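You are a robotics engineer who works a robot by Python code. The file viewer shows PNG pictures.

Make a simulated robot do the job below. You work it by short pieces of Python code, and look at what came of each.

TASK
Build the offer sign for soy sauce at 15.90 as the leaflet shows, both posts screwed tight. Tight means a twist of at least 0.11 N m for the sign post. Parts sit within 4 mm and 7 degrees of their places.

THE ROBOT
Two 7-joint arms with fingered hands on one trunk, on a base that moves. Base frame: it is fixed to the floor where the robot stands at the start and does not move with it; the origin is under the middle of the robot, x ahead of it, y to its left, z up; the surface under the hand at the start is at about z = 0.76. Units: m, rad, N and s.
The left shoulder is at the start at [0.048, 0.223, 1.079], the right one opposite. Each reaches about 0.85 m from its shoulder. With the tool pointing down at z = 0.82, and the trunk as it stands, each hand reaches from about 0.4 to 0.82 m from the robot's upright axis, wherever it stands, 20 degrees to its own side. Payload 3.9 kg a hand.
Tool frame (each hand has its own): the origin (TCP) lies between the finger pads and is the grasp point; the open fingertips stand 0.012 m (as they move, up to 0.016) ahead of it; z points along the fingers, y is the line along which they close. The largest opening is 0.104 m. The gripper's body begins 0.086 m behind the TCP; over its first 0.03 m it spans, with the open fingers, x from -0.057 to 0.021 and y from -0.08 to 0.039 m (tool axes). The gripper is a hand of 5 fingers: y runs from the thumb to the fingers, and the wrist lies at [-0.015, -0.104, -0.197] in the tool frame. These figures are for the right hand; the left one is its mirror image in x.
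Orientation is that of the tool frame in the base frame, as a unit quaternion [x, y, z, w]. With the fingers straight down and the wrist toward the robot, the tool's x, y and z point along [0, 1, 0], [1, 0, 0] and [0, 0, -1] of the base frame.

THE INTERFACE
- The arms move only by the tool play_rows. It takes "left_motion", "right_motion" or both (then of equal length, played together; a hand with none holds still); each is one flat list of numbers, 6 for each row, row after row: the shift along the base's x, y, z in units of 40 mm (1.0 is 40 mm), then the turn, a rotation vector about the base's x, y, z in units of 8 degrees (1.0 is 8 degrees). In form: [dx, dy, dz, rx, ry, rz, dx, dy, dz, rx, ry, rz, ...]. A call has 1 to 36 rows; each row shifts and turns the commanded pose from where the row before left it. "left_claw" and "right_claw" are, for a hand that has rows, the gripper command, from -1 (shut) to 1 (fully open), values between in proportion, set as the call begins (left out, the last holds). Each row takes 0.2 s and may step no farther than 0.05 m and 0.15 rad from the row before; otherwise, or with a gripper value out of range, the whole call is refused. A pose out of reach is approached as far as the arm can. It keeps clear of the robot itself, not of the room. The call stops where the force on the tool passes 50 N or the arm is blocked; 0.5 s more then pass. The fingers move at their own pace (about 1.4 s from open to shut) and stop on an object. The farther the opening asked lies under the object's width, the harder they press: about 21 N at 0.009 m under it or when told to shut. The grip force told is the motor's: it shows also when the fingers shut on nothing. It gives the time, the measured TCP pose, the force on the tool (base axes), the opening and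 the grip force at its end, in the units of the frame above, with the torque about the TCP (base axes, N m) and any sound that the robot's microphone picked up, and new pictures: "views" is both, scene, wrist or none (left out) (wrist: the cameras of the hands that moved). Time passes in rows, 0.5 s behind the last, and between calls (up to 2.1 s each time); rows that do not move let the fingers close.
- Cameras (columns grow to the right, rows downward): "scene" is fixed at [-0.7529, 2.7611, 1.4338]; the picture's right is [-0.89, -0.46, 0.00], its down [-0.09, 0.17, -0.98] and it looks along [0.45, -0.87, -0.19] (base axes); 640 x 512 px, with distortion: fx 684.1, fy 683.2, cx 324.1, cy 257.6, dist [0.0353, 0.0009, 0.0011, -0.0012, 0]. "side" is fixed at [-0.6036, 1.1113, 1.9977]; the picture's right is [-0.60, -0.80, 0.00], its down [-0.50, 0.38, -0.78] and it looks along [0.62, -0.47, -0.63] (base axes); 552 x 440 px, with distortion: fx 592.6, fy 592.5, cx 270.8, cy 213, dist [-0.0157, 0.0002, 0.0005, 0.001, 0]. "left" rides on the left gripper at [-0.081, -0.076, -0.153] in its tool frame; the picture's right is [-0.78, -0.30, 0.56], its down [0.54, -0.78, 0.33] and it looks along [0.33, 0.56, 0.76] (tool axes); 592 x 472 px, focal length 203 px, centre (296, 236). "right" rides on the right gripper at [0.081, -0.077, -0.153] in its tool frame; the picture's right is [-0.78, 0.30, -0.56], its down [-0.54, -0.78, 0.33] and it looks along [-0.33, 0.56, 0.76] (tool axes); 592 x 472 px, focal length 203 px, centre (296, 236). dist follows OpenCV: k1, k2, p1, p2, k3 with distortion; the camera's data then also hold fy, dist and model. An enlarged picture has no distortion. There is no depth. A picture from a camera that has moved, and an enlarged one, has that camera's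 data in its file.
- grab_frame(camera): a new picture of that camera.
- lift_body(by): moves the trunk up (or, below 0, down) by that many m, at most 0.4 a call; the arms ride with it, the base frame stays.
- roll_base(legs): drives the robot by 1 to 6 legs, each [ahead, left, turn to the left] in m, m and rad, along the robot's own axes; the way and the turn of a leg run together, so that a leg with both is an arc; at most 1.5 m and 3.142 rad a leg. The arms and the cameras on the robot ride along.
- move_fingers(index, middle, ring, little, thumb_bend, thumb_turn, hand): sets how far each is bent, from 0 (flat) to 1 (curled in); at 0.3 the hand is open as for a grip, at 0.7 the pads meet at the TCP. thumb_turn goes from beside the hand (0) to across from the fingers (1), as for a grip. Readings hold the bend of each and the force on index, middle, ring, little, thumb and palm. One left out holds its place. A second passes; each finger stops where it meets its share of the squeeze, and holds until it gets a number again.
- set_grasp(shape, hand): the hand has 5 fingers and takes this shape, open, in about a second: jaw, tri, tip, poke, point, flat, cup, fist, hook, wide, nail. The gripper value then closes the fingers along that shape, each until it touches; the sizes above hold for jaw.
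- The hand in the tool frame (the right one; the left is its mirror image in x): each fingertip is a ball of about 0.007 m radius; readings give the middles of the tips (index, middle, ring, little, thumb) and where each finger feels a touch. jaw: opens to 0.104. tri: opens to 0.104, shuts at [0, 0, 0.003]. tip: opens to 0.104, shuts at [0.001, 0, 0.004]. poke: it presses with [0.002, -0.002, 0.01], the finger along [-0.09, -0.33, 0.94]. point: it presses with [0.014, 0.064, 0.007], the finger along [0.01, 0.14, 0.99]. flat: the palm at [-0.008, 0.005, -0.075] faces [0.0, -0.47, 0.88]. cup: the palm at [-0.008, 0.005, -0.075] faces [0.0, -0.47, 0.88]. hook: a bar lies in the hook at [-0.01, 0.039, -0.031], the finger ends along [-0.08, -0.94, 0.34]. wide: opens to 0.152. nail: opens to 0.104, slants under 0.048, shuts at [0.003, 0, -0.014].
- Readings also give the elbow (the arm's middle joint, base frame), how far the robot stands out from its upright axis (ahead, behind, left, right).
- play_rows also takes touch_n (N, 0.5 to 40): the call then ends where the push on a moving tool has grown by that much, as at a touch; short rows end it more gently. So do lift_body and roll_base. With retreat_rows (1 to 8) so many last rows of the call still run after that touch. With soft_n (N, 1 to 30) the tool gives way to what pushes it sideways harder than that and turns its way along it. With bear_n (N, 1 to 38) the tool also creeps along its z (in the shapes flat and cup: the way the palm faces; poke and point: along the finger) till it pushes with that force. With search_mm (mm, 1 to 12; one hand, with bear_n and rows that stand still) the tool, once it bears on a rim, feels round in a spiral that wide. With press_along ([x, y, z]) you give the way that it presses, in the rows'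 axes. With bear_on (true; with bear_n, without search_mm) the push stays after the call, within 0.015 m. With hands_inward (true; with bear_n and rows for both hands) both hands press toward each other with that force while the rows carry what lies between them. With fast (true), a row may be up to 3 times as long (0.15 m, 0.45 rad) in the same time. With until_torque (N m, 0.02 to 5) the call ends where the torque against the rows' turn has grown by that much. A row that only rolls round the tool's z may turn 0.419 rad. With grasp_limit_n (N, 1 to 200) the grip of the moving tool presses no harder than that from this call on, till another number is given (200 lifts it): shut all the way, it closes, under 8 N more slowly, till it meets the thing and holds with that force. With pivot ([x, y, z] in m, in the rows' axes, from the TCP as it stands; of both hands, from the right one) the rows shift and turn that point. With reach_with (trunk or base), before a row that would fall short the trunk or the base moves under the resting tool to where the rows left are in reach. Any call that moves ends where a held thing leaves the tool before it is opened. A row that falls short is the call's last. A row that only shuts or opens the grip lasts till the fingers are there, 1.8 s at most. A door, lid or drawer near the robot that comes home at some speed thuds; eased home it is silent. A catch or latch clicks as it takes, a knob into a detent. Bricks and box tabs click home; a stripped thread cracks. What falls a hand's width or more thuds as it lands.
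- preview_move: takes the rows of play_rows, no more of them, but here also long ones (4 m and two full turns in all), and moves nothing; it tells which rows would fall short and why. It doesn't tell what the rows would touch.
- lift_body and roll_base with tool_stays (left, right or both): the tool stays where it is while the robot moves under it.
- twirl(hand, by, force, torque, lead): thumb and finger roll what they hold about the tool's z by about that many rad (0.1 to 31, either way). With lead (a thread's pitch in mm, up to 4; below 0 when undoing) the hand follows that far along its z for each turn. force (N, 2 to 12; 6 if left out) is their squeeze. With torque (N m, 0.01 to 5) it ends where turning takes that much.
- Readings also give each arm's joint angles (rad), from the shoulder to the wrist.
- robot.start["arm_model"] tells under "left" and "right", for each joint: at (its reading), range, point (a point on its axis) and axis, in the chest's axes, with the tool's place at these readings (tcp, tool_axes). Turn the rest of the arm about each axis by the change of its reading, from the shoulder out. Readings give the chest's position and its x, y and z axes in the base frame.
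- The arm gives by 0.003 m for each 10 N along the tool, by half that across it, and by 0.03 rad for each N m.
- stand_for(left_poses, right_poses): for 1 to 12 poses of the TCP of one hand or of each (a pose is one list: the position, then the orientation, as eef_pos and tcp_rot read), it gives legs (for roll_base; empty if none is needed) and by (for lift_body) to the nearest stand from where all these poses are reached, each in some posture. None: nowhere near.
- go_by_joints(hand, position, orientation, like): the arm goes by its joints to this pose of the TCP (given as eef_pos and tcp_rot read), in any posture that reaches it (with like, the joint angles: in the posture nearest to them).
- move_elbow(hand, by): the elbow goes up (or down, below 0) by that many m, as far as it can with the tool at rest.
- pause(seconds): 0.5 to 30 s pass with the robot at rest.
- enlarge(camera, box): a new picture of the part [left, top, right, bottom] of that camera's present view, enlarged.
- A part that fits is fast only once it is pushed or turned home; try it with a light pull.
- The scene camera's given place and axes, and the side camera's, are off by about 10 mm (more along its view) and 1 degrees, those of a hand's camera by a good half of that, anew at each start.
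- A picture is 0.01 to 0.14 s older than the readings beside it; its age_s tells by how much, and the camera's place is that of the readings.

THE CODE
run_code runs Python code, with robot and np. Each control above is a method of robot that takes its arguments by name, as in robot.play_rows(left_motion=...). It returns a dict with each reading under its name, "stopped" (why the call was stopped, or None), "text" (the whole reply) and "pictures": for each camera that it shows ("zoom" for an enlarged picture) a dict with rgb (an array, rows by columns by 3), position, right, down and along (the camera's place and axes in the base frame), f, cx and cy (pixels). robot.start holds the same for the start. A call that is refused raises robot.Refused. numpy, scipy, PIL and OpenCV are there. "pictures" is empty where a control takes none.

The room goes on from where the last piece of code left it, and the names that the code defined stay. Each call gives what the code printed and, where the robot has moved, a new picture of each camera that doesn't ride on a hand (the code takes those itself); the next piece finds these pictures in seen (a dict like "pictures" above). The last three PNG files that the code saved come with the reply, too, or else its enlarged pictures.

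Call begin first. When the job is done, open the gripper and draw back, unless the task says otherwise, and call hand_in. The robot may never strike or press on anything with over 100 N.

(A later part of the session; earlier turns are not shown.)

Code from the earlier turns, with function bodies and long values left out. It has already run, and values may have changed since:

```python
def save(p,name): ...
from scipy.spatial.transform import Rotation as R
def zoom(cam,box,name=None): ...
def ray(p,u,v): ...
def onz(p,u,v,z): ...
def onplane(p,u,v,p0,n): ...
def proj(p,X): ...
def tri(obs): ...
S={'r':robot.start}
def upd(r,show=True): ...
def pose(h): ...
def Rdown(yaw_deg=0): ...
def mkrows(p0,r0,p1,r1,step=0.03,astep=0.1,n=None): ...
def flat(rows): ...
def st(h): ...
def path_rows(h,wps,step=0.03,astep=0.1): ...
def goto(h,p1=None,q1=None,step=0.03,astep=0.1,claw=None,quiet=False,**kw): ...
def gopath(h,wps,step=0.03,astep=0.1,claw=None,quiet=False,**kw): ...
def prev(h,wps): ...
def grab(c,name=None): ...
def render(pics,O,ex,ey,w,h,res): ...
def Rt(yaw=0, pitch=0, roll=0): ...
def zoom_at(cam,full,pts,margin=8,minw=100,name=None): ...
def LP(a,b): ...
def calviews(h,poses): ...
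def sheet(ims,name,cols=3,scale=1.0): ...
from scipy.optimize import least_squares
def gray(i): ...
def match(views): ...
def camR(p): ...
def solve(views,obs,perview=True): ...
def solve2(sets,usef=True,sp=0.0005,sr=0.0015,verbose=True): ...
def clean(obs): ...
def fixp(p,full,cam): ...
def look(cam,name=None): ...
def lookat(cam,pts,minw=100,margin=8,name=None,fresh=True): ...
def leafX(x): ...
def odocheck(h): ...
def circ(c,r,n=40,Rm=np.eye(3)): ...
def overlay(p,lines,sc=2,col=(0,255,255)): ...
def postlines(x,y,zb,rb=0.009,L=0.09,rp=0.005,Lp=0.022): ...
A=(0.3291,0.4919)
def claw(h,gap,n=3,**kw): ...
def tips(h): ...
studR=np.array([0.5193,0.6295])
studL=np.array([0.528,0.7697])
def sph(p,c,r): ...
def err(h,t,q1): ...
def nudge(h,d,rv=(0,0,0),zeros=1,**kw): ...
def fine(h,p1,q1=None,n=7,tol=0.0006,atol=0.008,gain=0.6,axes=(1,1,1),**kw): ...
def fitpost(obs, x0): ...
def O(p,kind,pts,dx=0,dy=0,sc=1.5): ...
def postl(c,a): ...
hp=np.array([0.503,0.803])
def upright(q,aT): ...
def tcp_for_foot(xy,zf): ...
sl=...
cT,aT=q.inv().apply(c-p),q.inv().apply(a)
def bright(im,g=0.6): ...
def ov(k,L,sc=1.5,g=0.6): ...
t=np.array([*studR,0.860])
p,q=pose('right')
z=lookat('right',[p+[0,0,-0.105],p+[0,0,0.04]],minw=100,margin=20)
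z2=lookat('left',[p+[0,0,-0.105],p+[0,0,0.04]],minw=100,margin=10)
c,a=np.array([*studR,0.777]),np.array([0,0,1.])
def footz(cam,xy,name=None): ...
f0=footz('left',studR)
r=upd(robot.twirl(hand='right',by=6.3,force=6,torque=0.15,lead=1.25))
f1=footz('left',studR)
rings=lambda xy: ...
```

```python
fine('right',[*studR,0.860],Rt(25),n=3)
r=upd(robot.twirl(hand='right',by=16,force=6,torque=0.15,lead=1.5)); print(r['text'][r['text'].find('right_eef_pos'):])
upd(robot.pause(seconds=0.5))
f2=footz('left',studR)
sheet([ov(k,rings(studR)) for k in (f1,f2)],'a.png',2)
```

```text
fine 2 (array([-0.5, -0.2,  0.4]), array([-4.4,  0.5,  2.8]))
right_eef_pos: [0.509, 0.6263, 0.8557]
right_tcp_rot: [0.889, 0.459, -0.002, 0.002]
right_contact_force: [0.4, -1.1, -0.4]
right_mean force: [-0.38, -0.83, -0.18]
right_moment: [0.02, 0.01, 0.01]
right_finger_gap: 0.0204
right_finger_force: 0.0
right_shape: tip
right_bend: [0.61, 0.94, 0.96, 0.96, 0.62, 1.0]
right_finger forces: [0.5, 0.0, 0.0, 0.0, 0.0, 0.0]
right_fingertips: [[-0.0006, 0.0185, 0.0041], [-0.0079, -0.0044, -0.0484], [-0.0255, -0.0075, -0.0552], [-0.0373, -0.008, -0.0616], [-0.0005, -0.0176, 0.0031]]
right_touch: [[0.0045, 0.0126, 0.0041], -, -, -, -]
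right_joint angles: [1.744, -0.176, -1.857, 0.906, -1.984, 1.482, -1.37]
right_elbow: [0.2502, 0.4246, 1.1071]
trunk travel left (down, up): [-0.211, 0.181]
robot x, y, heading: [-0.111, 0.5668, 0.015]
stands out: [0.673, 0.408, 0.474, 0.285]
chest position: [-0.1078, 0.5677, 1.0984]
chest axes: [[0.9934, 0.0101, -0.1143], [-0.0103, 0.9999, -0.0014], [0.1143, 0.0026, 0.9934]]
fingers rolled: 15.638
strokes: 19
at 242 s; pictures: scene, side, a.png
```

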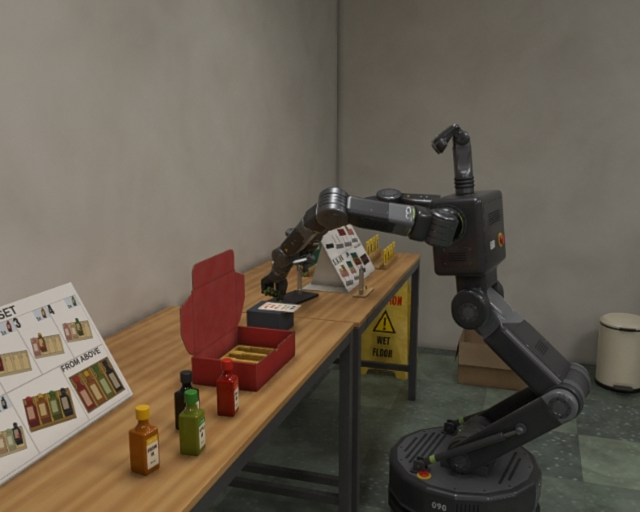

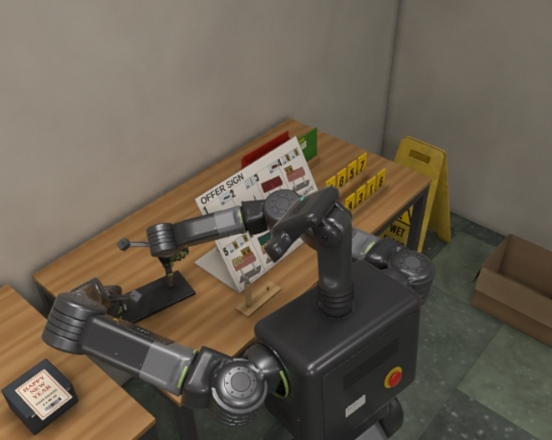

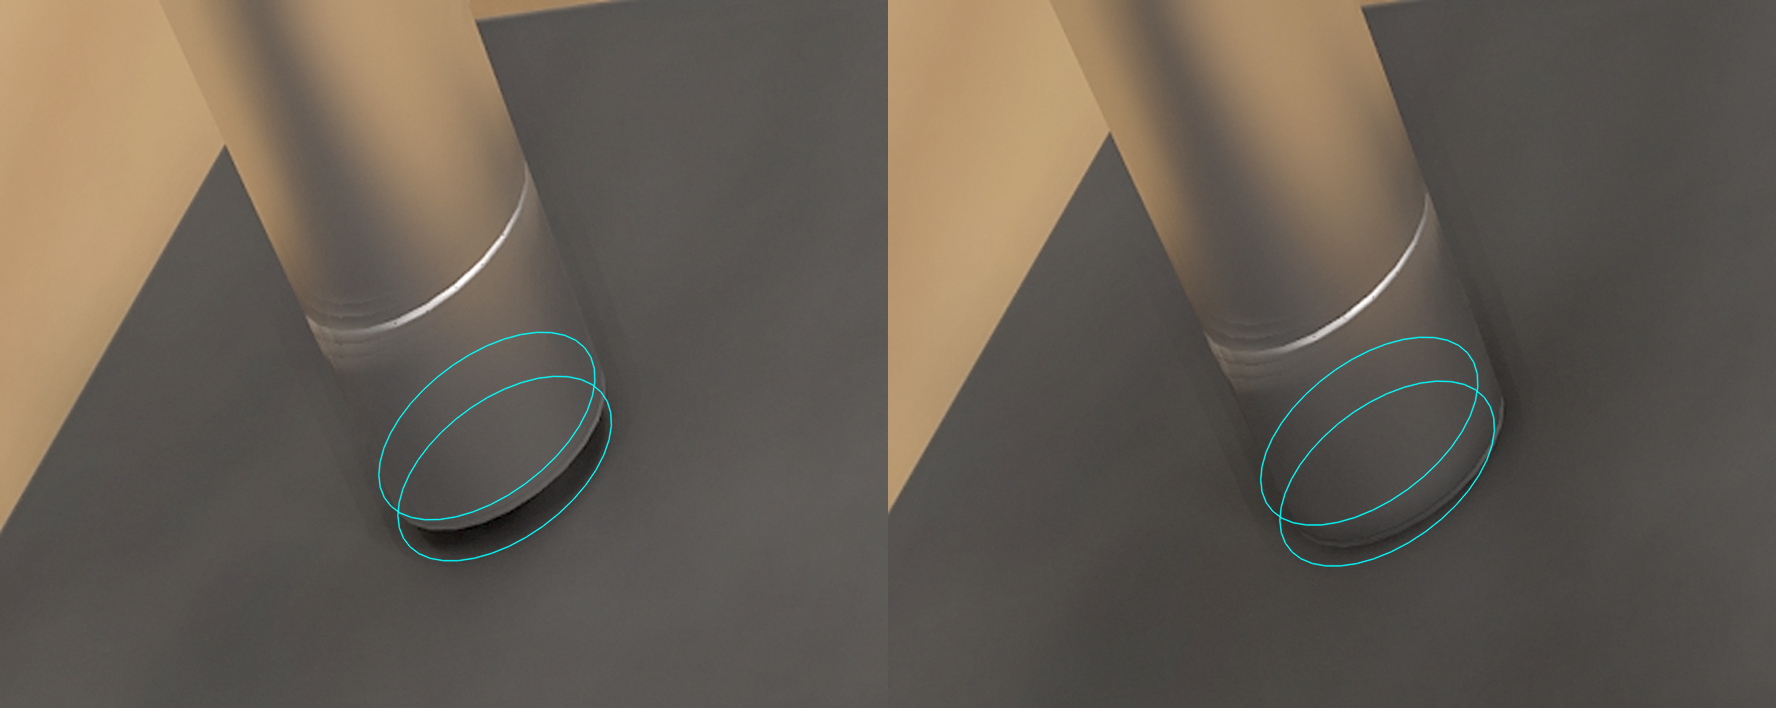

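```python
print(r['text'][:r['text'].find('right_eef_pos')]); print({k:v for k,v in r.items() if k not in('text','pictures') and not k.startswith(('left','right'))})
p,q=pose('right')
z=lookat('right',[p+[0,0,-0.105],p+[0,0,0.04]],minw=100,margin=20)
z2=lookat('left',[p+[0,0,-0.105],p+[0,0,0.04]],minw=100,margin=10)
c,a=np.array([*studR,0.772]),np.array([0,0,1.])
sheet([ov(k,postl(c,a)) for k in (z,z2)],'a.png',2)
```

```text
time_s: 241.3
left_eef_pos: [0.504, 0.802, 0.7823]
left_tcp_rot: [0.888, 0.461, -0.001, 0.001]
left_contact_force: [-0.1, 0.8, 7.8]
left_mean force: [0.13, -0.01, 6.69]
left_still pressing with: 7
left_moment: [0.01, 0.07, 0.0]
left_finger_gap: 0.0001
left_finger_force: 0.0
left_shape: poke
left_bend: [0.74, 0.93, 0.95, 0.96, 1.0, 1.0]
left_finger forces: [6.9, 0.1, 0.0, 0.0, 0.0, 0.0]
left_fingertips: [[-0.0048, -0.0079, -0.0013], [0.009, -0.004, -0.0477], [0.0246, -0.0073, -0.0548], [0.0369, -0.0095, -0.0614], [-0.006, -0.0028, -0.0414]]
left_touch: [[-0.008, -0.0072, 0.0069], -, -, -, -]
left_joint angles: [-1.166, 2.555, 0.618, 1.353, 2.435, -0.276, -0.469]
left_elbow: [0.1954, 0.963, 1.1616]

{'stopped': None, 'time_s': 241.3, 'trunk travel left (down, up)': [-0.211, 0.181], 'robot x, y, heading': [-0.111, 0.5668, 0.015], 'stands out': [0.673, 0.408, 0.474, 0.285], 'chest position': [-0.1078, 0.5677, 1.0984], 'chest axes': [[0.9934, 0.0101, -0.1143], [-0.0103, 0.9999, -0.0014], [0.1143, 0.0026, 0.9934]], 'fingers rolled': 15.638, 'strokes': 19}
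at 242 s; pictures: a.png
```

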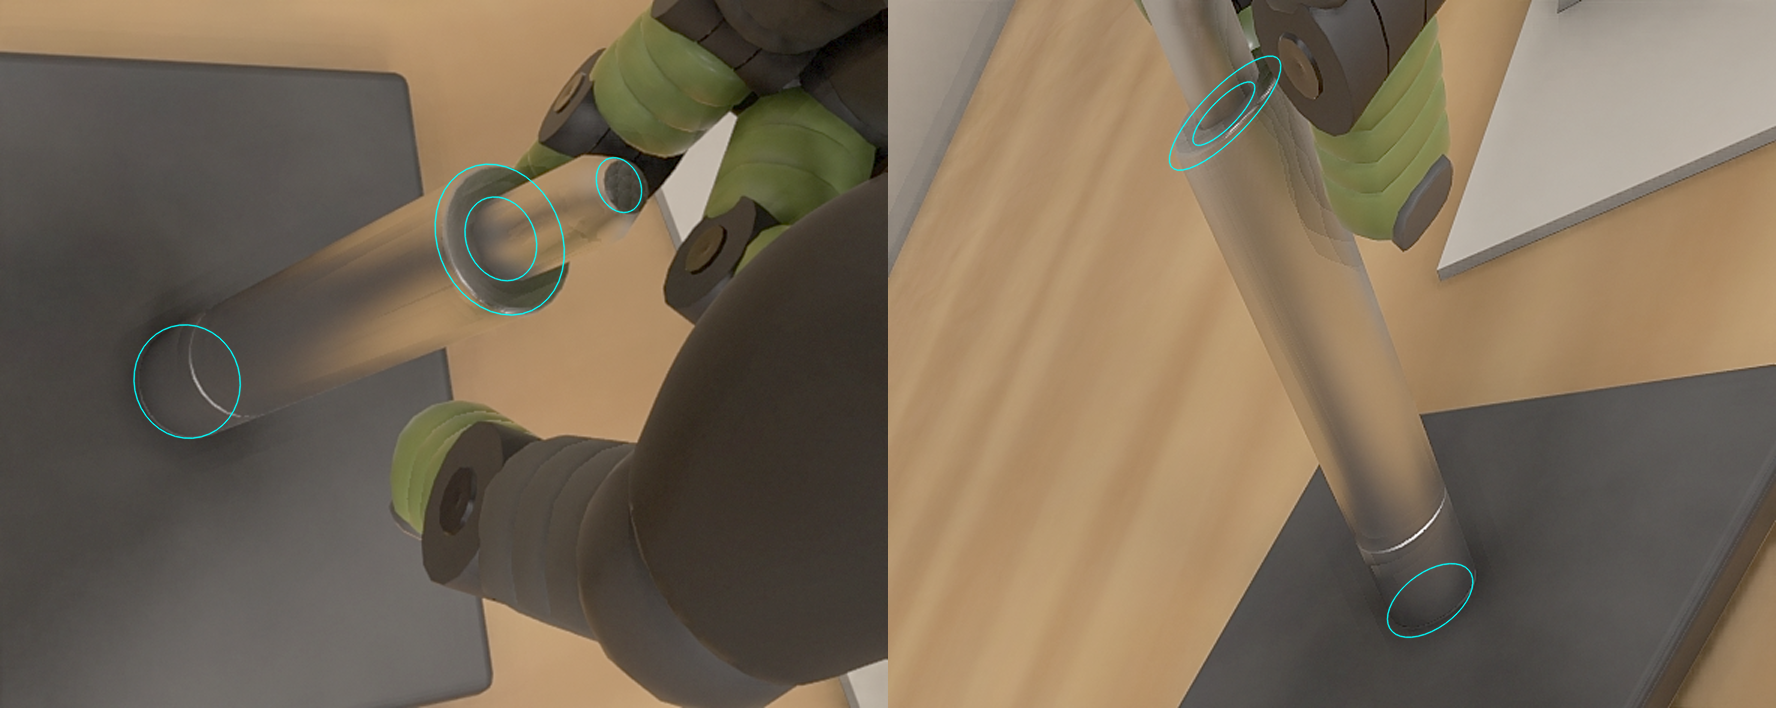

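```python
obs=O(z,'tip',[(622,186)])+O(z,'sil',[(220,305),(330,246),(420,197),(260,412),(350,380),(440,349)])+O(z,'rim',[(139,380),(150,418)])
obs+=O(z2,'sil',[(1200,205),(1270,358),(1358,548),(1360,250),(1400,362),(1445,490)],888)+O(z2,'rim',[(1476,585),(1455,615),(1415,632)],888)
c,a=fitpost(obs,[*c,0,0]); print(c,a)
postR=(c+a*0.08)[:2]
claw('right',0.045,n=2)
goto('right',[*postR,0.862],None,step=0.005)
goto('right',[*postR,0.93],None,step=0.015)
goto('right',[*postR,0.93],Rt(25))
r=upd(robot.set_grasp(shape='tri',hand='right')); print(r['right_fingertips'])
r=claw('right',0.018,n=4); print(r['right_fingertips'])
r=claw('right',0.04,n=4); print(r['right_fingertips'])
```

```text
res mm [ 0.31 -0.08  0.14 -0.28 -0.06  0.17 -0.55 -0.25  0.13  0.13  0.49 -0.18 -0.05 -0.02  0.28  0.17 -0.09 -0.04 -0.21 -0.36]
[0.5193 0.628  0.771 ] [-0.0007 -0.0023  1.    ]
right pos [0.5087 0.6266 0.8559] z [-0.002 -0.005 -1.   ] y [ 0.817 -0.577  0.002] F [-0.7, -0.4, -0.3] M [-0.01, -0.01, -0.01] gap 0.0446 gf 0.0 ff [0.1, 0.0, 0.1, 0.0, 0.1, 0.0]
right pos [0.519  0.6264 0.8628] z [-0.003 -0.004 -1.   ] y [ 0.814 -0.581 -0.   ] F [-0.5, -0.1, 0.5] M [0.0, -0.03, -0.05] gap 0.0448 gf 0.0 ff [0.0, 0.0, 0.0, 0.0, 0.0, 0.0]
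right pos [0.5205 0.6286 0.9299] z [-0.003 -0.006 -1.   ] y [ 0.816 -0.578  0.001] F [0.0, 0.1, -0.6] M [-0.05, 0.01, 0.01] gap 0.0445 gf 0.0 ff [0.1, 0.1, 0.1, 0.1, 0.0, 0.0]
right pos [0.5187 0.627  0.9294] z [ 0.003  0.005 -1.   ] y [0.908 0.419 0.005] F [0.1, -0.3, -0.4] M [-0.03, 0.01, -0.01] gap 0.0445 gf 0.1 ff [0.1, 0.0, 0.0, 0.0, 0.0, 0.1]
[[0.0084, 0.0582, 0.0025], [-0.0091, 0.0512, 0.0057], [-0.0255, -0.0075, -0.0552], [-0.0373, -0.008, -0.0616], [-0.0005, -0.0581, 0.0017]]
right pos [0.5187 0.627  0.9292] z [ 0.004  0.007 -1.   ] y [0.908 0.419 0.007] F [0.0, 0.0, -0.2] M [-0.01, -0.02, -0.01] gap 0.0178 gf 0.2 ff [0.1, 0.0, 0.0, 0.1, 0.0, 0.0]
[[0.0077, 0.0173, 0.0038], [-0.0086, 0.0155, 0.0037], [-0.0256, -0.007, -0.0552], [-0.0357, -0.0078, -0.0622], [-0.0006, -0.0169, 0.0025]]
right pos [0.5191 0.6273 0.929 ] z [ 0.004  0.007 -1.   ] y [0.908 0.419 0.007] F [0.2, 0.7, -0.1] M [0.02, -0.02, 0.01] gap 0.038 gf 0.0 ff [0.0, 0.1, 0.0, 0.0, 0.0, 0.0]
[[0.0076, 0.0267, 0.004], [-0.0088, 0.0271, 0.0045], [-0.0256, -0.007, -0.0552], [-0.0357, -0.0078, -0.0622], [0.0, -0.0286, 0.0022]]
at 254 s; pictures: scene, side
```

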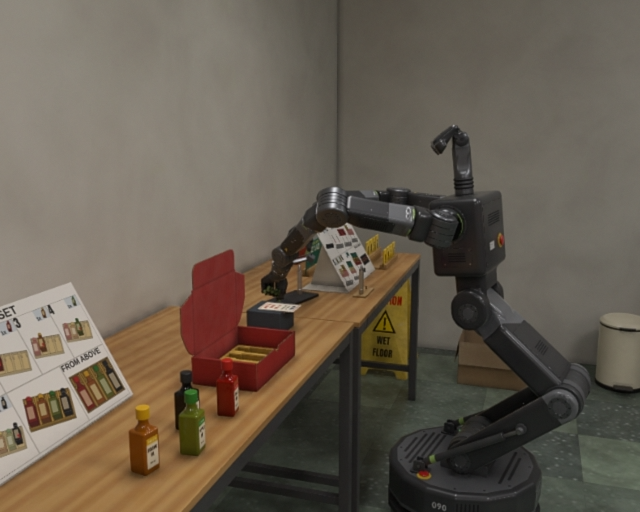

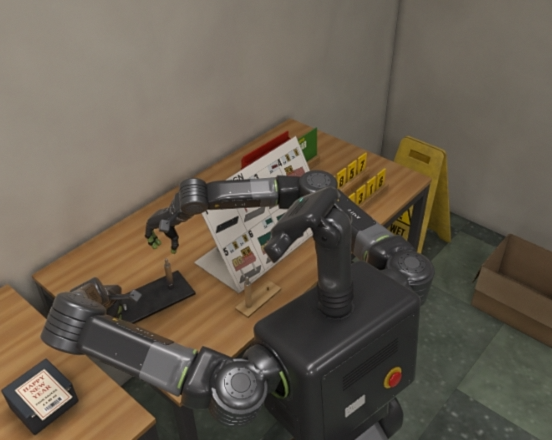

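```python
def wrench(h,n=8):
    Fs=[];Ms=[]
    for i in range(n):
        r=upd(robot.pause(seconds=0.5)); Fs.append(r[h+'_mean force']); Ms.append(r[h+'_moment'])
    return np.mean(Fs,0),np.mean(Ms,0),np.std(Ms,0)[2]
def yaw(h):
    y=pose(h)[1].apply([0,1,0]); return np.degrees(np.arctan2(y[1],y[0]))
def axistorque(h,xy,M0=np.zeros(3),n=8):
    F,M,sd=wrench(h,n); p,q=pose(h); rr=np.array([*xy,p[2]])-p
    T=M-M0-np.cross(rr,F)
    print('yaw %.1f'%yaw(h),'F',F.round(2),'M',M.round(3),'T axis %.3f'%T[2],'sd %.3f'%sd,'off',(rr*1000).round(1),'ff',S['r'][h+'_finger forces'],'gap',S['r'][h+'_finger_gap'])
    return T[2]
t=np.array([*postR,0.849])
goto('right',t,Rt(25),step=0.008,touch_n=3); fine('right',t,Rt(25),n=5)
F0,M0,sd=wrench('right',10); print('bias',F0,M0,sd)
claw('right',0.0,n=1,grasp_limit_n=20); claw('right',0.0,n=3)
print(S['r']['right_fingertips'],S['r'].get('right_touch'))
axistorque('right',postR,M0)
for i in range(3):
    r=nudge('right',[0,0,0],[0,0,-np.radians(3)],until_torque=0.2)
    T=axistorque('right',postR,M0)
    if T>0.15: break
```

```text
right pos [0.5167 0.6285 0.8485] z [-0.007 -0.    -1.   ] y [ 0.909  0.417 -0.007] F [0.2, -0.6, -0.2] M [0.02, 0.0, 0.04] gap 0.038 gf 0.1 ff [0.0, 0.0, 0.1, 0.0, 0.1, 0.0]
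fine 2 (array([-0.4,  0.1, -0.4]), array([0.5, 4.4, 2.8]))
bias [-0.079  0.04   0.012] [0.003 0.003 0.005] 0.01565247584249853
right pos [0.5194 0.6279 0.8485] z [-0.004  0.    -1.   ] y [ 0.905  0.425 -0.004] F [0.6, 0.7, 0.2] M [-0.01, -0.05, 0.04] gap 0.0103 gf 14.1 ff [1.1, 1.0, 0.0, 0.0, 1.1, 0.0]
right pos [0.519  0.6278 0.8481] z [-0.004  0.    -1.   ] y [ 0.905  0.425 -0.004] F [0.0, -0.7, 0.0] M [-0.02, -0.01, -0.01] gap 0.0098 gf 14.0 ff [7.1, 4.8, 0.1, 0.0, 11.5, 0.1]
[[0.0093, 0.0128, 0.0038], [-0.0092, 0.0077, 0.0028], [-0.0249, -0.0058, -0.0637], [-0.036, -0.0073, -0.0691], [-0.0001, -0.0132, 0.0021]] [[0.0068, 0.0076, 0.0044], [-0.0048, 0.0053, 0.0057], None, None, [0.0008, -0.0078, 0.0018]]
yaw 25.3 F [ 0.18 -1.71 -0.1 ] M [ 0.005 -0.016  0.   ] T axis -0.004 sd 0.017 off [0.5 0.5 0. ] ff [12.9, 7.4, 0.0, 0.0, 17.6, 0.1] gap 0.008
yaw 22.3 F [-2.24 -3.76 -0.01] M [-0.004 -0.016  0.022] T axis 0.018 sd 0.037 off [0.4 0.3 0. ] ff [14.3, 8.0, 0.0, 0.0, 19.5, 0.0] gap 0.0078
yaw 19.5 F [-1.24 -1.84 -0.07] M [-0.02  -0.04   0.087] T axis 0.083 sd 0.008 off [0.7 0.3 0. ] ff [14.7, 7.1, 0.0, 0.0, 18.2, 0.0] gap 0.0075
yaw 16.5 F [-3.26 -2.56  0.08] M [-0.004 -0.02   0.13 ] T axis 0.126 sd 0.020 off [ 0.4 -0.1  0. ] ff [15.0, 6.6, 0.0, 0.0, 19.6, 0.1] gap 0.0064
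at 286 s; pictures: scene, side
```

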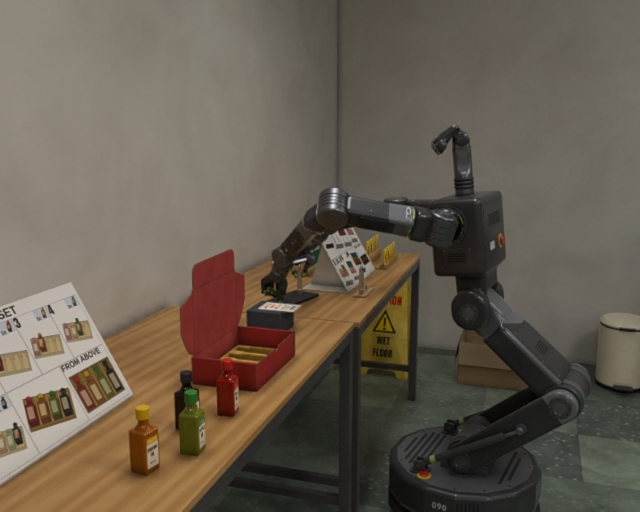

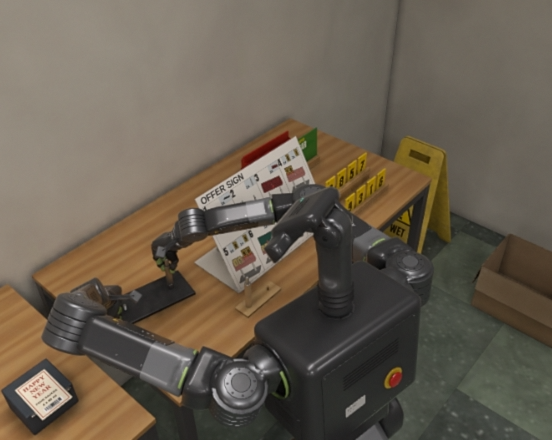

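```python
for i in range(5):
    r=nudge('right',[0,0,0],[0,0,-np.radians(2.5)],until_torque=0.2)
    if 'sound' in r['text'] or 'crack' in r['text']: print(r['text'])
    T=axistorque('right',postR,M0)
    if T>0.165: break
print(S['r']['right_fingertips'],S['r'].get('right_touch'))
```

```text
yaw 14.2 F [-3.07 -3.03  0.12] M [-0.005 -0.008  0.144] T axis 0.140 sd 0.012 off [ 0.4 -0.1  0. ] ff [14.2, 5.0, 0.1, 0.0, 20.3, 0.0] gap 0.0064
yaw 11.4 F [-3.91 -3.11 -0.08] M [-0.02   0.025  0.156] T axis 0.153 sd 0.024 off [0.5 0.1 0. ] ff [15.4, 4.4, 0.1, 0.0, 22.4, 0.0] gap 0.0068
yaw 9.4 F [-4.14 -2.99 -0.12] M [-0.011 -0.007  0.18 ] T axis 0.176 sd 0.018 off [0.6 0.2 0. ] ff [15.5, 4.8, 0.0, 0.0, 22.4, 0.0] gap 0.0071
[[0.0072, 0.0122, 0.0037], [-0.0092, 0.0058, 0.0038], [-0.0246, -0.0047, -0.0664], [-0.0367, -0.0051, -0.0703], [-0.0003, -0.0133, 0.0024]] [[0.0058, 0.0081, 0.0039], [-0.005, 0.0033, 0.0041], None, None, [0.0009, -0.0078, 0.0018]]
at 300 s; pictures: scene, side
```

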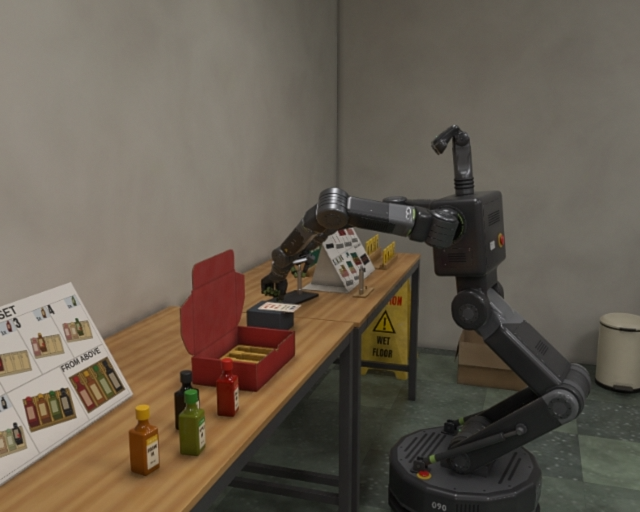

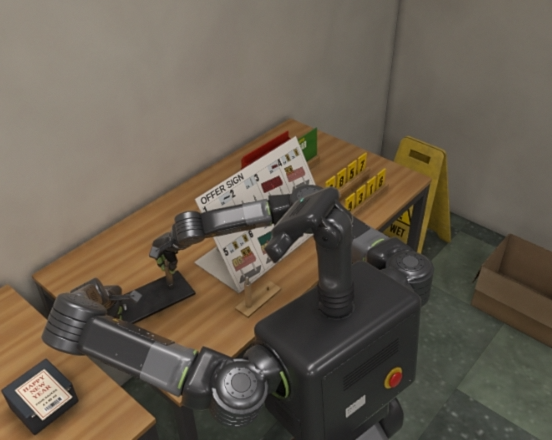

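```python
claw('right',0.045,n=4)
goto('right',[*postR,0.94],None,step=0.012)
goto('right',[0.33,0.28,1.02],Rt(10))
goto('left',[*hp,0.90],None,step=0.015)
goto('left',[0.42,0.82,1.0],Rt(-10))
AM=robot.start['arm_model']
def fk(h,qj,chest=None):
    m=AM[h]; Rm=np.eye(3); t=np.zeros(3); pts=[]
    for a0,pt,ax,x in zip(m['at'],m['point'],m['axis'],qj):
        pt=np.array(pt);ax=np.array(ax)/np.linalg.norm(ax)
        pts.append(Rm@pt+t)
        Rj=R.from_rotvec(ax*(x-a0)).as_matrix()
        t=t+Rm@(pt-Rj@pt); Rm=Rm@Rj
    if chest is None: chest=(np.array(S['r']['chest position']),np.array(S['r']['chest axes']).T)
    cp,cR=chest
    return cR@(Rm@np.array(m['tcp'])+t)+cp, cR@Rm@np.array(m['tool_axes']).T, np.array(pts)@cR.T+cp
for h in ('left','right'):
    P_,R_,pts=fk(h,S['r'][h+'_joint angles']); print(P_,pose(h)[0],(R.from_matrix(R_)*pose(h)[1].inv()).magnitude(),pts[3],S['r'][h+'_elbow'],S['r'][h+'_joint angles'])
def ik(h,p1,q1,seed,chest=None,wm=0.02):
    rg=np.array(AM[h]['range']); mid=rg.mean(1); half=(rg[:,1]-rg[:,0])/2
    def f(x):
        P_,R_,_=fk(h,x,chest)
        return np.concatenate([(P_-p1)*10,(R.from_matrix(R_)*q1.inv()).as_rotvec()*2,wm*((x-mid)/half)**3])
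    s=least_squares(f,np.clip(seed,rg[:,0]+1e-3,rg[:,1]-1e-3),bounds=(rg[:,0],rg[:,1]))
    marg=np.minimum(s.x-rg[:,0],rg[:,1]-s.x)
    return s.x,np.linalg.norm(s.fun[:6]),marg.min(),fk(h,s.x,chest)[2][3]
rng=np.random.default_rng(0)
def iks(h,p1,q1,n=14,chest=None):
    rg=np.array(AM[h]['range']); out=[]
    for i in range(n):
        x,e,mg,el=ik(h,np.array(p1,float),q1,rng.uniform(rg[:,0],rg[:,1]),chest)
        if e<0.02 and not any(np.abs(x-o[0]).max()<0.15 for o in out): out.append((x,e,mg,el))
    for o in sorted(out,key=lambda o:-o[2]): print('  ',o[0].round(2),'margin %.2f'%o[2],'elbow',o[3].round(2))
    return out
for p1,q1 in [([*A,0.85],Rt(-25)),([*studL,0.85],Rt(-10)),([*studL,0.85],Rt(-35))]:
    print(p1); iks('left',p1,q1)
```

```text
right pos [0.5186 0.6256 0.8481] z [-0.004 -0.007 -1.   ] y [ 0.986  0.168 -0.005] F [-1.0, 0.1, 1.0] M [0.03, 0.0, -0.01] gap 0.0453 gf 0.1 ff [0.0, 0.0, 0.1, 0.1, 0.0, 0.0]
right pos [0.5205 0.6302 0.9409] z [ 0.002 -0.004 -1.   ] y [0.988 0.155 0.001] F [0.6, -0.1, 0.6] M [-0.01, -0.02, -0.01] gap 0.0453 gf 0.0 ff [0.1, 0.1, 0.0, 0.1, 0.0, 0.0]
right pos [0.3303 0.2804 1.0186] z [-0.002  0.007 -1.   ] y [ 0.985  0.173 -0.001] F [-0.7, 0.9, 0.0] M [0.01, 0.02, -0.01] gap 0.0453 gf 0.0 ff [0.0, 0.1, 0.0, 0.0, 0.1, 0.1]
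left pos [0.5011 0.8034 0.8968] z [ 0.  0. -1.] y [ 0.818 -0.575  0.   ] F [0.7, -0.1, 0.1] M [-0.01, 0.0, -0.03] gap 0.0001 gf 0.0 ff [0.0, 0.1, 0.0, 0.0, 0.0, 0.0]
left pos [0.4201 0.8206 1.0017] z [ 0.003 -0.    -1.   ] y [ 0.986 -0.166  0.003] F [-0.6, 0.7, -0.1] M [0.03, -0.03, -0.05] gap 0.0001 gf 0.1 ff [0.0, 0.0, 0.1, 0.0, 0.0, 0.1]
[0.419  0.8178 1.0033] [0.4201 0.8206 1.0017] 0.0027017014282332634 [0.074  1.0146 1.2729] [0.0745, 1.0184, 1.272] [-0.463, 2.342, 0.613, 1.864, 1.721, -0.747, 0.716]
[0.3294 0.2783 1.02  ] [0.3313 0.2802 1.0194] 0.0017194960885813198 [0.0409 0.0309 1.1121] [0.0416, 0.0356, 1.1135] [1.941, 1.302, -1.361, 2.147, -1.682, 1.408, -2.436]
[0.3291, 0.4919, 0.85]
   [ 1.81  0.23 -1.8   1.93 -2.2   1.19 -1.69] margin 0.58 elbow [0.25 0.84 1.12]
   [ 1.64  0.25 -1.63  1.93  0.87 -1.33  1.34] margin 0.58 elbow [0.25 0.85 1.07]
[np.float64(0.528), np.float64(0.7697), 0.85]
   [ 1.43  0.69 -1.27  1.45  1.01 -1.12  0.6 ] margin 0.89 elbow [0.19 0.98 1.02]
   [ 1.71  0.71 -1.71  1.45 -1.96  0.91 -2.42] margin 0.58 elbow [0.19 0.99 1.09]
   [-1.1   2.55  0.89  1.45  1.43 -0.62  0.84] margin 0.02 elbow [0.2  0.96 1.17]
   [ 2.19 -0.4   2.57  1.45  1.71  0.62  1.76] margin 0.00 elbow [0.21 0.67 1.21]
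[np.float64(0.528), np.float64(0.7697), 0.85]
   [ 1.38  0.68 -1.14  1.31  1.32 -1.07 -0.07] margin 0.93 elbow [0.18 0.98 1.01]
   [ 1.1   0.47 -0.54  1.31 -2.19  1.38  2.92] margin 0.09 elbow [0.18 0.93 0.93]
   [ 2.07 -0.35  2.39  1.31  1.74  1.    1.46] margin 0.05 elbow [0.23 0.69 1.18]
   [ 2.05 -0.37  2.34  1.31 -1.37 -1.03 -1.67] margin 0.03 elbow [0.23 0.68 1.18]
   [-1.15  2.52  0.92  1.31  2.05 -0.55 -0.15] margin 0.00 elbow [0.2  0.97 1.15]
at 313 s; pictures: scene, side
```

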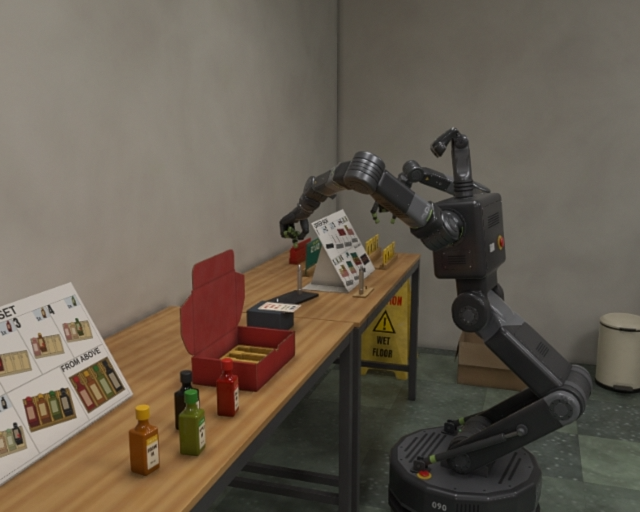

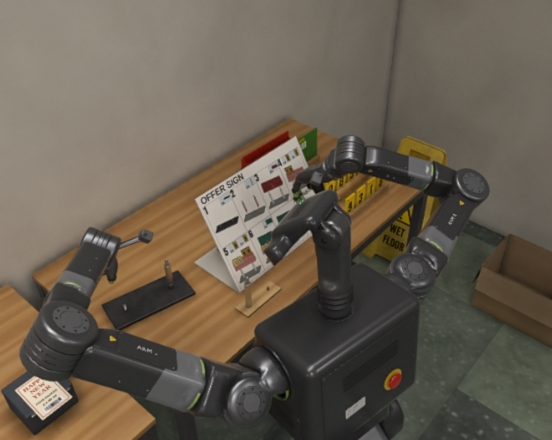

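```python
goto('left',[0.36,0.88,1.12],Rt(0))
x,e,mg,el=ik('left',np.array([0.36,0.88,1.10]),Rt(0),[1.43,0.69,-1.27,1.45,1.01,-1.12,0.6]); print(x,e,mg,el)
r=upd(robot.go_by_joints(hand='left',position=[0.36,0.88,1.10],orientation=[float(v) for v in Rt(0).as_quat()],like=[float(v) for v in x]))
st('left'); print(r['left_joint angles'],r['left_elbow'])
r=upd(robot.set_grasp(shape='tri',hand='left')); r=claw('left',0.04,n=4); print(r['left_fingertips'])
r=prev('left',[([*A,0.95],Rt(-20)),([*A,0.842],Rt(-20)),([*A,0.99],Rt(-20)),([0.34,0.77,1.0],Rt(-20)),([*studL,0.95],Rt(-20)),([*studL,0.85],Rt(-20))])
```

```text
left pos [0.3582 0.8777 1.1194] z [-0.001  0.001 -1.   ] y [ 1.    -0.006 -0.001] F [0.3, -0.2, -0.3] M [0.02, -0.01, -0.02] gap 0.0001 gf 0.0 ff [0.1, 0.0, 0.0, 0.0, 0.0, 0.1]
[ 2.1407  1.1534 -1.4045  1.8884  1.4941 -1.5736  0.7213] 0.0001015233973167748 0.43355544511863786 [0.0632 1.0797 1.1531]
left pos [0.36   0.881  1.0981] z [ 0.     0.003 -1.   ] y [1. 0. 0.] F [0.3, 0.3, -0.8] M [-0.01, 0.01, -0.02] gap 0.0001 gf 0.1 ff [0.0, 0.1, 0.0, 0.0, 0.0, 0.0]
[2.075, 1.141, -1.321, 1.892, 1.473, -1.609, 0.726] [0.0697, 1.0787, 1.1457]
left pos [0.3608 0.8791 1.1007] z [ 0.001  0.004 -1.   ] y [ 1.    -0.     0.001] F [-0.1, 0.5, 0.8] M [-0.02, 0.03, 0.01] gap 0.0411 gf 0.1 ff [0.0, 0.0, 0.0, 0.0, 0.1, 0.1]
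[[-0.0091, 0.0271, 0.0036], [0.009, 0.0272, 0.0031], [0.0246, -0.0073, -0.0548], [0.0364, -0.0097, -0.0621], [0.0, -0.028, 0.003]]
every row is in reach
left fingertips at the last pose, as now bent (base frame): [[0.549, 0.753, 0.845], [0.556, 0.77, 0.845], [0.529, 0.797, 0.904], [0.531, 0.808, 0.911], [0.501, 0.78, 0.846]]
at 323 s; pictures: scene, side
```

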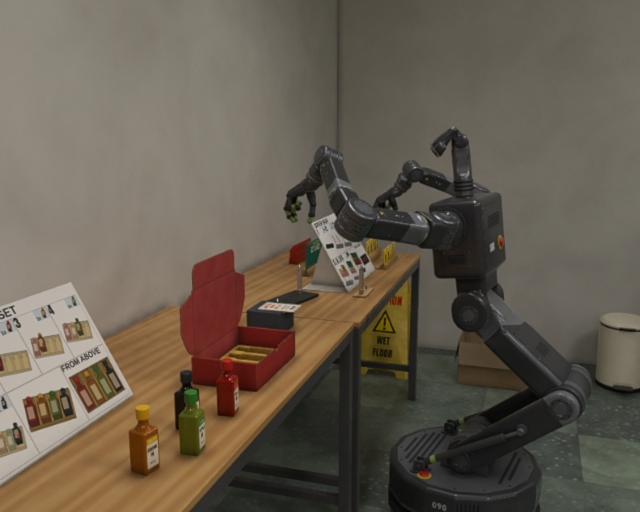

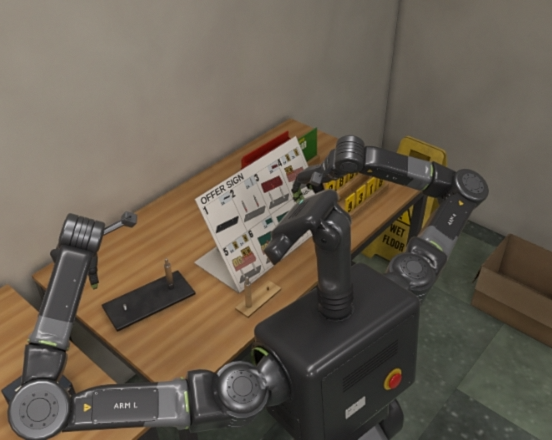

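```python
gopath('left',[([0.33,0.62,1.0],Rt(-20)),([*A,0.94],Rt(-20))])
t=np.array([*A,0.843])
goto('left',t,Rt(-20),step=0.008,touch_n=3); fine('left',t,Rt(-20),n=6)
upd(robot.pause(seconds=0.5))
p,q=pose('left')
def both(p,lo=-0.105,hi=0.04):
    return [lookat(h,[p+[0,0,lo],p+[0,0,hi]],minw=100,margin=20) for h in('left','right')]
z,z2=both(p)
sheet([ov(k,postlines(*A,0.7665),g=0.8) for k in (z,z2)],'a.png',2)
```

```text
left pos [0.327  0.4931 0.9393] z [-0.005 -0.003 -1.   ] y [ 0.941 -0.339 -0.003] F [-0.7, 0.4, 0.4] M [-0.03, 0.02, 0.02] gap 0.0411 gf 0.1 ff [0.0, 0.0, 0.0, 0.0, 0.0, 0.0]
left pos [0.3312 0.4923 0.843 ] z [ 0.004  0.005 -1.   ] y [ 0.937 -0.351  0.002] F [0.1, -0.1, 0.3] M [0.01, -0.02, 0.0] gap 0.0411 gf 0.0 ff [0.1, 0.0, 0.1, 0.1, 0.0, 0.1]
fine 5 (array([ 0.9, -0.3,  0.8]), array([ 3.9, -2.1,  0.9]))
at 335 s; pictures: scene, side, a.png
```

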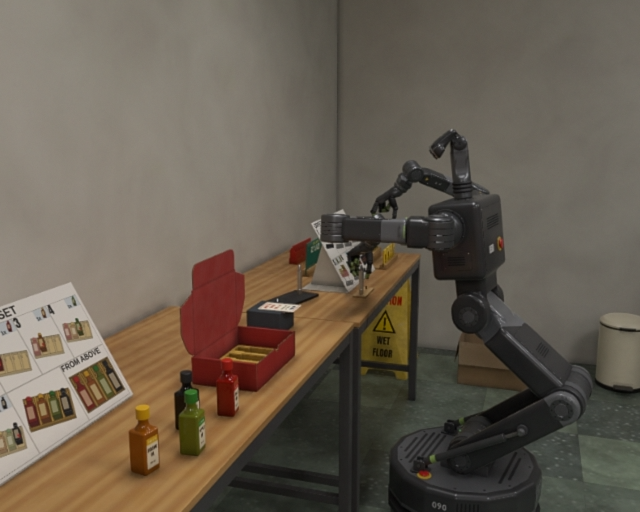

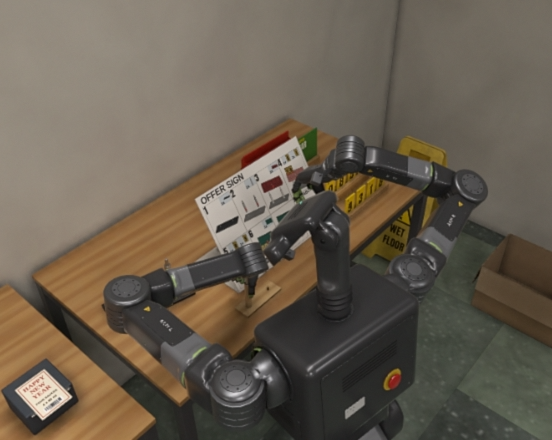

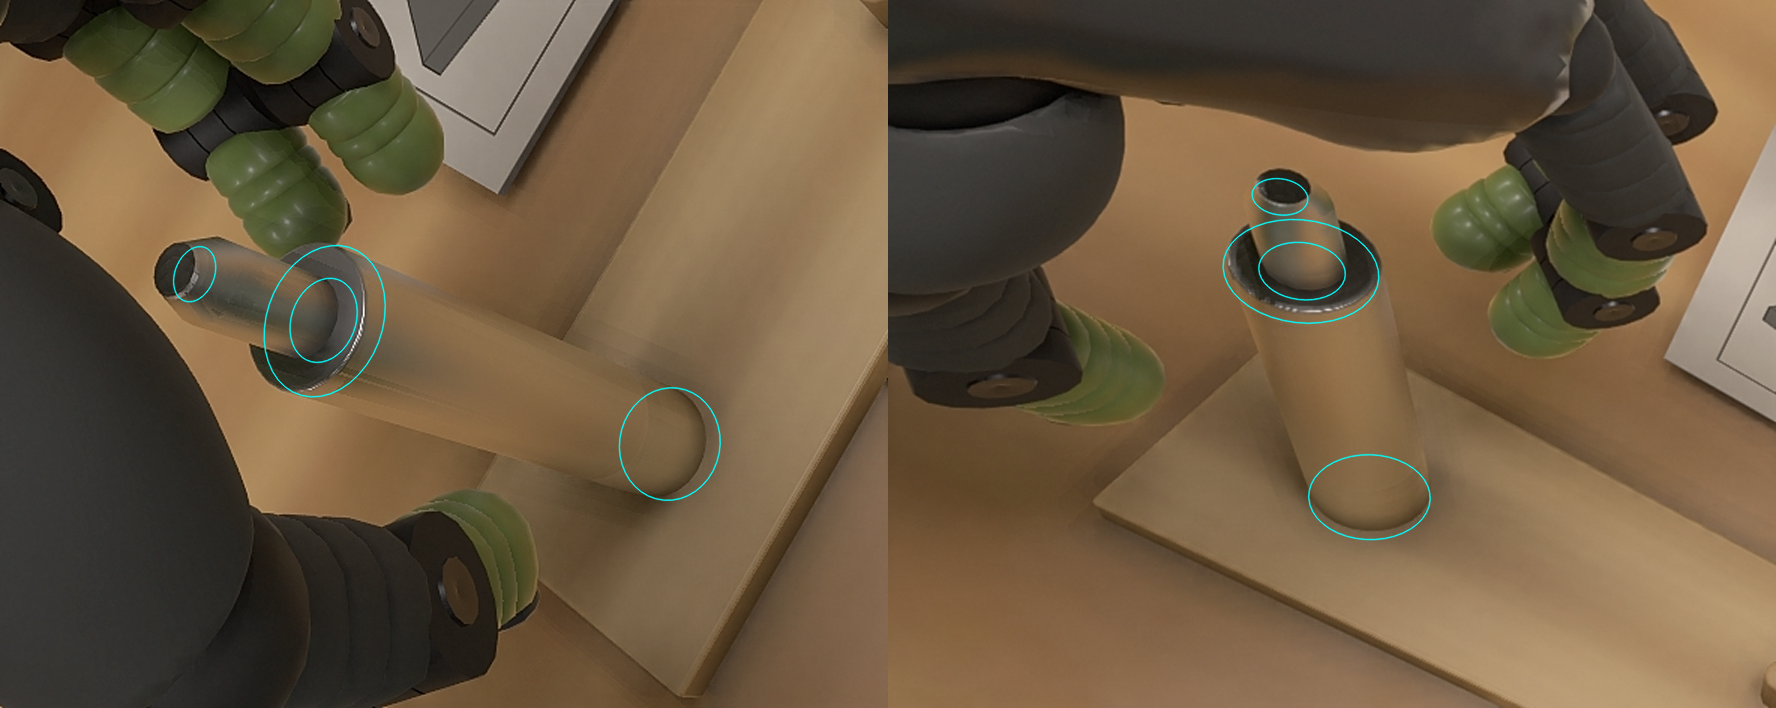

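```python
obs=O(z,'tip',[(176,268)])+O(z,'sh',[(365,310),(346,359),(316,388)])+O(z,'rim',[(705,435),(690,478),(660,496)])
obs+=O(z2,'tip',[(1284,186)],888)+O(z2,'sh',[(1231,275),(1280,307),(1330,312),(1371,293)],888)+O(z2,'rim',[(1330,520),(1375,529),(1420,510)],888)
c,a=fitpost(obs,[*A,0.7665,0,0]); print(c,a)
A2=(c+a*0.075)[:2]; t=np.array([*A2,0.843])
fine('left',t,Rt(-20),n=6)
claw('left',0.024,n=3)
claw('left',0.0,n=1,grasp_limit_n=5); claw('left',0.0,n=4)
claw('left',0.0,n=4,grasp_limit_n=12)
print(S['r']['left_fingertips'],S['r'].get('left_touch'))
p,q=pose('left')
r=goto('left',p+[0,0,0.02],None,step=0.004,touch_n=5)
r=goto('left',p+[0,0,0.06],None,step=0.01,touch_n=5)
r=upd(robot.pause(seconds=0.5)); print(r['left_mean force'],r['left_fingertips'],r.get('left_touch'))
p,q=pose('left'); z,z2=both(p,-0.09)
c,a=p+[0,0,-0.0765],np.array([0,0,1.])
sheet([ov(k,postl(c,a),g=0.8) for k in (z,z2)],'a.png',2)
```

```text
res mm [ 0.08  0.32  0.23 -0.46 -0.34  0.15 -0.13 -0.2  -0.08 -0.28  0.09 -0.04  0.02 -0.16  0.16  0.17  0.41  0.14 -0.09]
[0.3304 0.4929 0.7682] [-0.0032 -0.0068  1.    ]
fine 5 (array([-0.6, -0.2, -1.1]), array([ 3.9, -2.1, -0.8]))
left pos [0.3299 0.4922 0.8419] z [ 0.002  0.004 -1.   ] y [ 0.939 -0.343  0.001] F [-1.1, -0.5, -0.6] M [-0.01, -0.03, 0.01] gap 0.0219 gf 0.0 ff [0.0, 0.0, 0.1, 0.0, 0.0, 0.0]
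left pos [0.3299 0.4922 0.8417] z [ 0.002  0.004 -1.   ] y [ 0.939 -0.343  0.001] F [-0.9, 0.6, -1.0] M [-0.01, -0.01, -0.01] gap 0.0103 gf 4.8 ff [2.6, 3.4, 0.1, 0.0, 5.2, 0.1]
left pos [0.3299 0.4922 0.8417] z [ 0.001  0.006 -1.   ] y [ 0.94  -0.341 -0.001] F [-0.5, 0.5, -0.2] M [0.04, -0.01, 0.0] gap 0.0102 gf 4.5 ff [2.7, 2.8, 0.1, 0.1, 4.7, 0.0]
left pos [0.3299 0.4922 0.8417] z [ 0.001  0.006 -1.   ] y [ 0.94  -0.341 -0.001] F [-0.6, 0.1, -0.2] M [0.03, 0.02, -0.01] gap 0.0095 gf 11.7 ff [4.7, 5.4, 0.1, 0.0, 10.5, 0.0]
[[-0.0096, 0.0098, 0.0046], [0.0088, 0.0123, 0.0041], [0.0252, -0.0051, -0.0656], [0.037, -0.0056, -0.0698], [-0.0002, -0.0137, 0.0025]] [[-0.0065, 0.0064, 0.0035], [0.0063, 0.0081, 0.0037], None, None, [-0.0001, -0.0078, 0.0031]]
left pos [0.3297 0.4919 0.8638] z [ 0.001  0.006 -1.   ] y [ 0.94  -0.341 -0.001] F [0.3, 0.4, -1.5] M [-0.01, -0.01, 0.02] gap 0.0095 gf 11.5 ff [4.7, 5.3, 0.0, 0.0, 10.5, 0.0]
left pos [0.33   0.4952 0.8999] z [ 0.001  0.006 -1.   ] y [ 0.94  -0.341 -0.001] F [-0.2, 0.5, -1.6] M [-0.01, -0.01, -0.02] gap 0.0088 gf 11.8 ff [6.6, 7.2, 0.0, 0.0, 11.0, 0.1]
[-0.4, 0.16, -0.38] [[-0.0077, 0.0099, 0.0042], [0.0096, 0.0109, 0.0039], [0.0251, -0.0047, -0.0646], [0.037, -0.0056, -0.0698], [-0.0003, -0.0131, 0.003]] [[-0.0049, 0.0063, 0.0043], [0.0061, 0.0074, 0.0039], None, None, [-0.0005, -0.009, 0.0032]]
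at 347 s; pictures: scene, side, a.png
```

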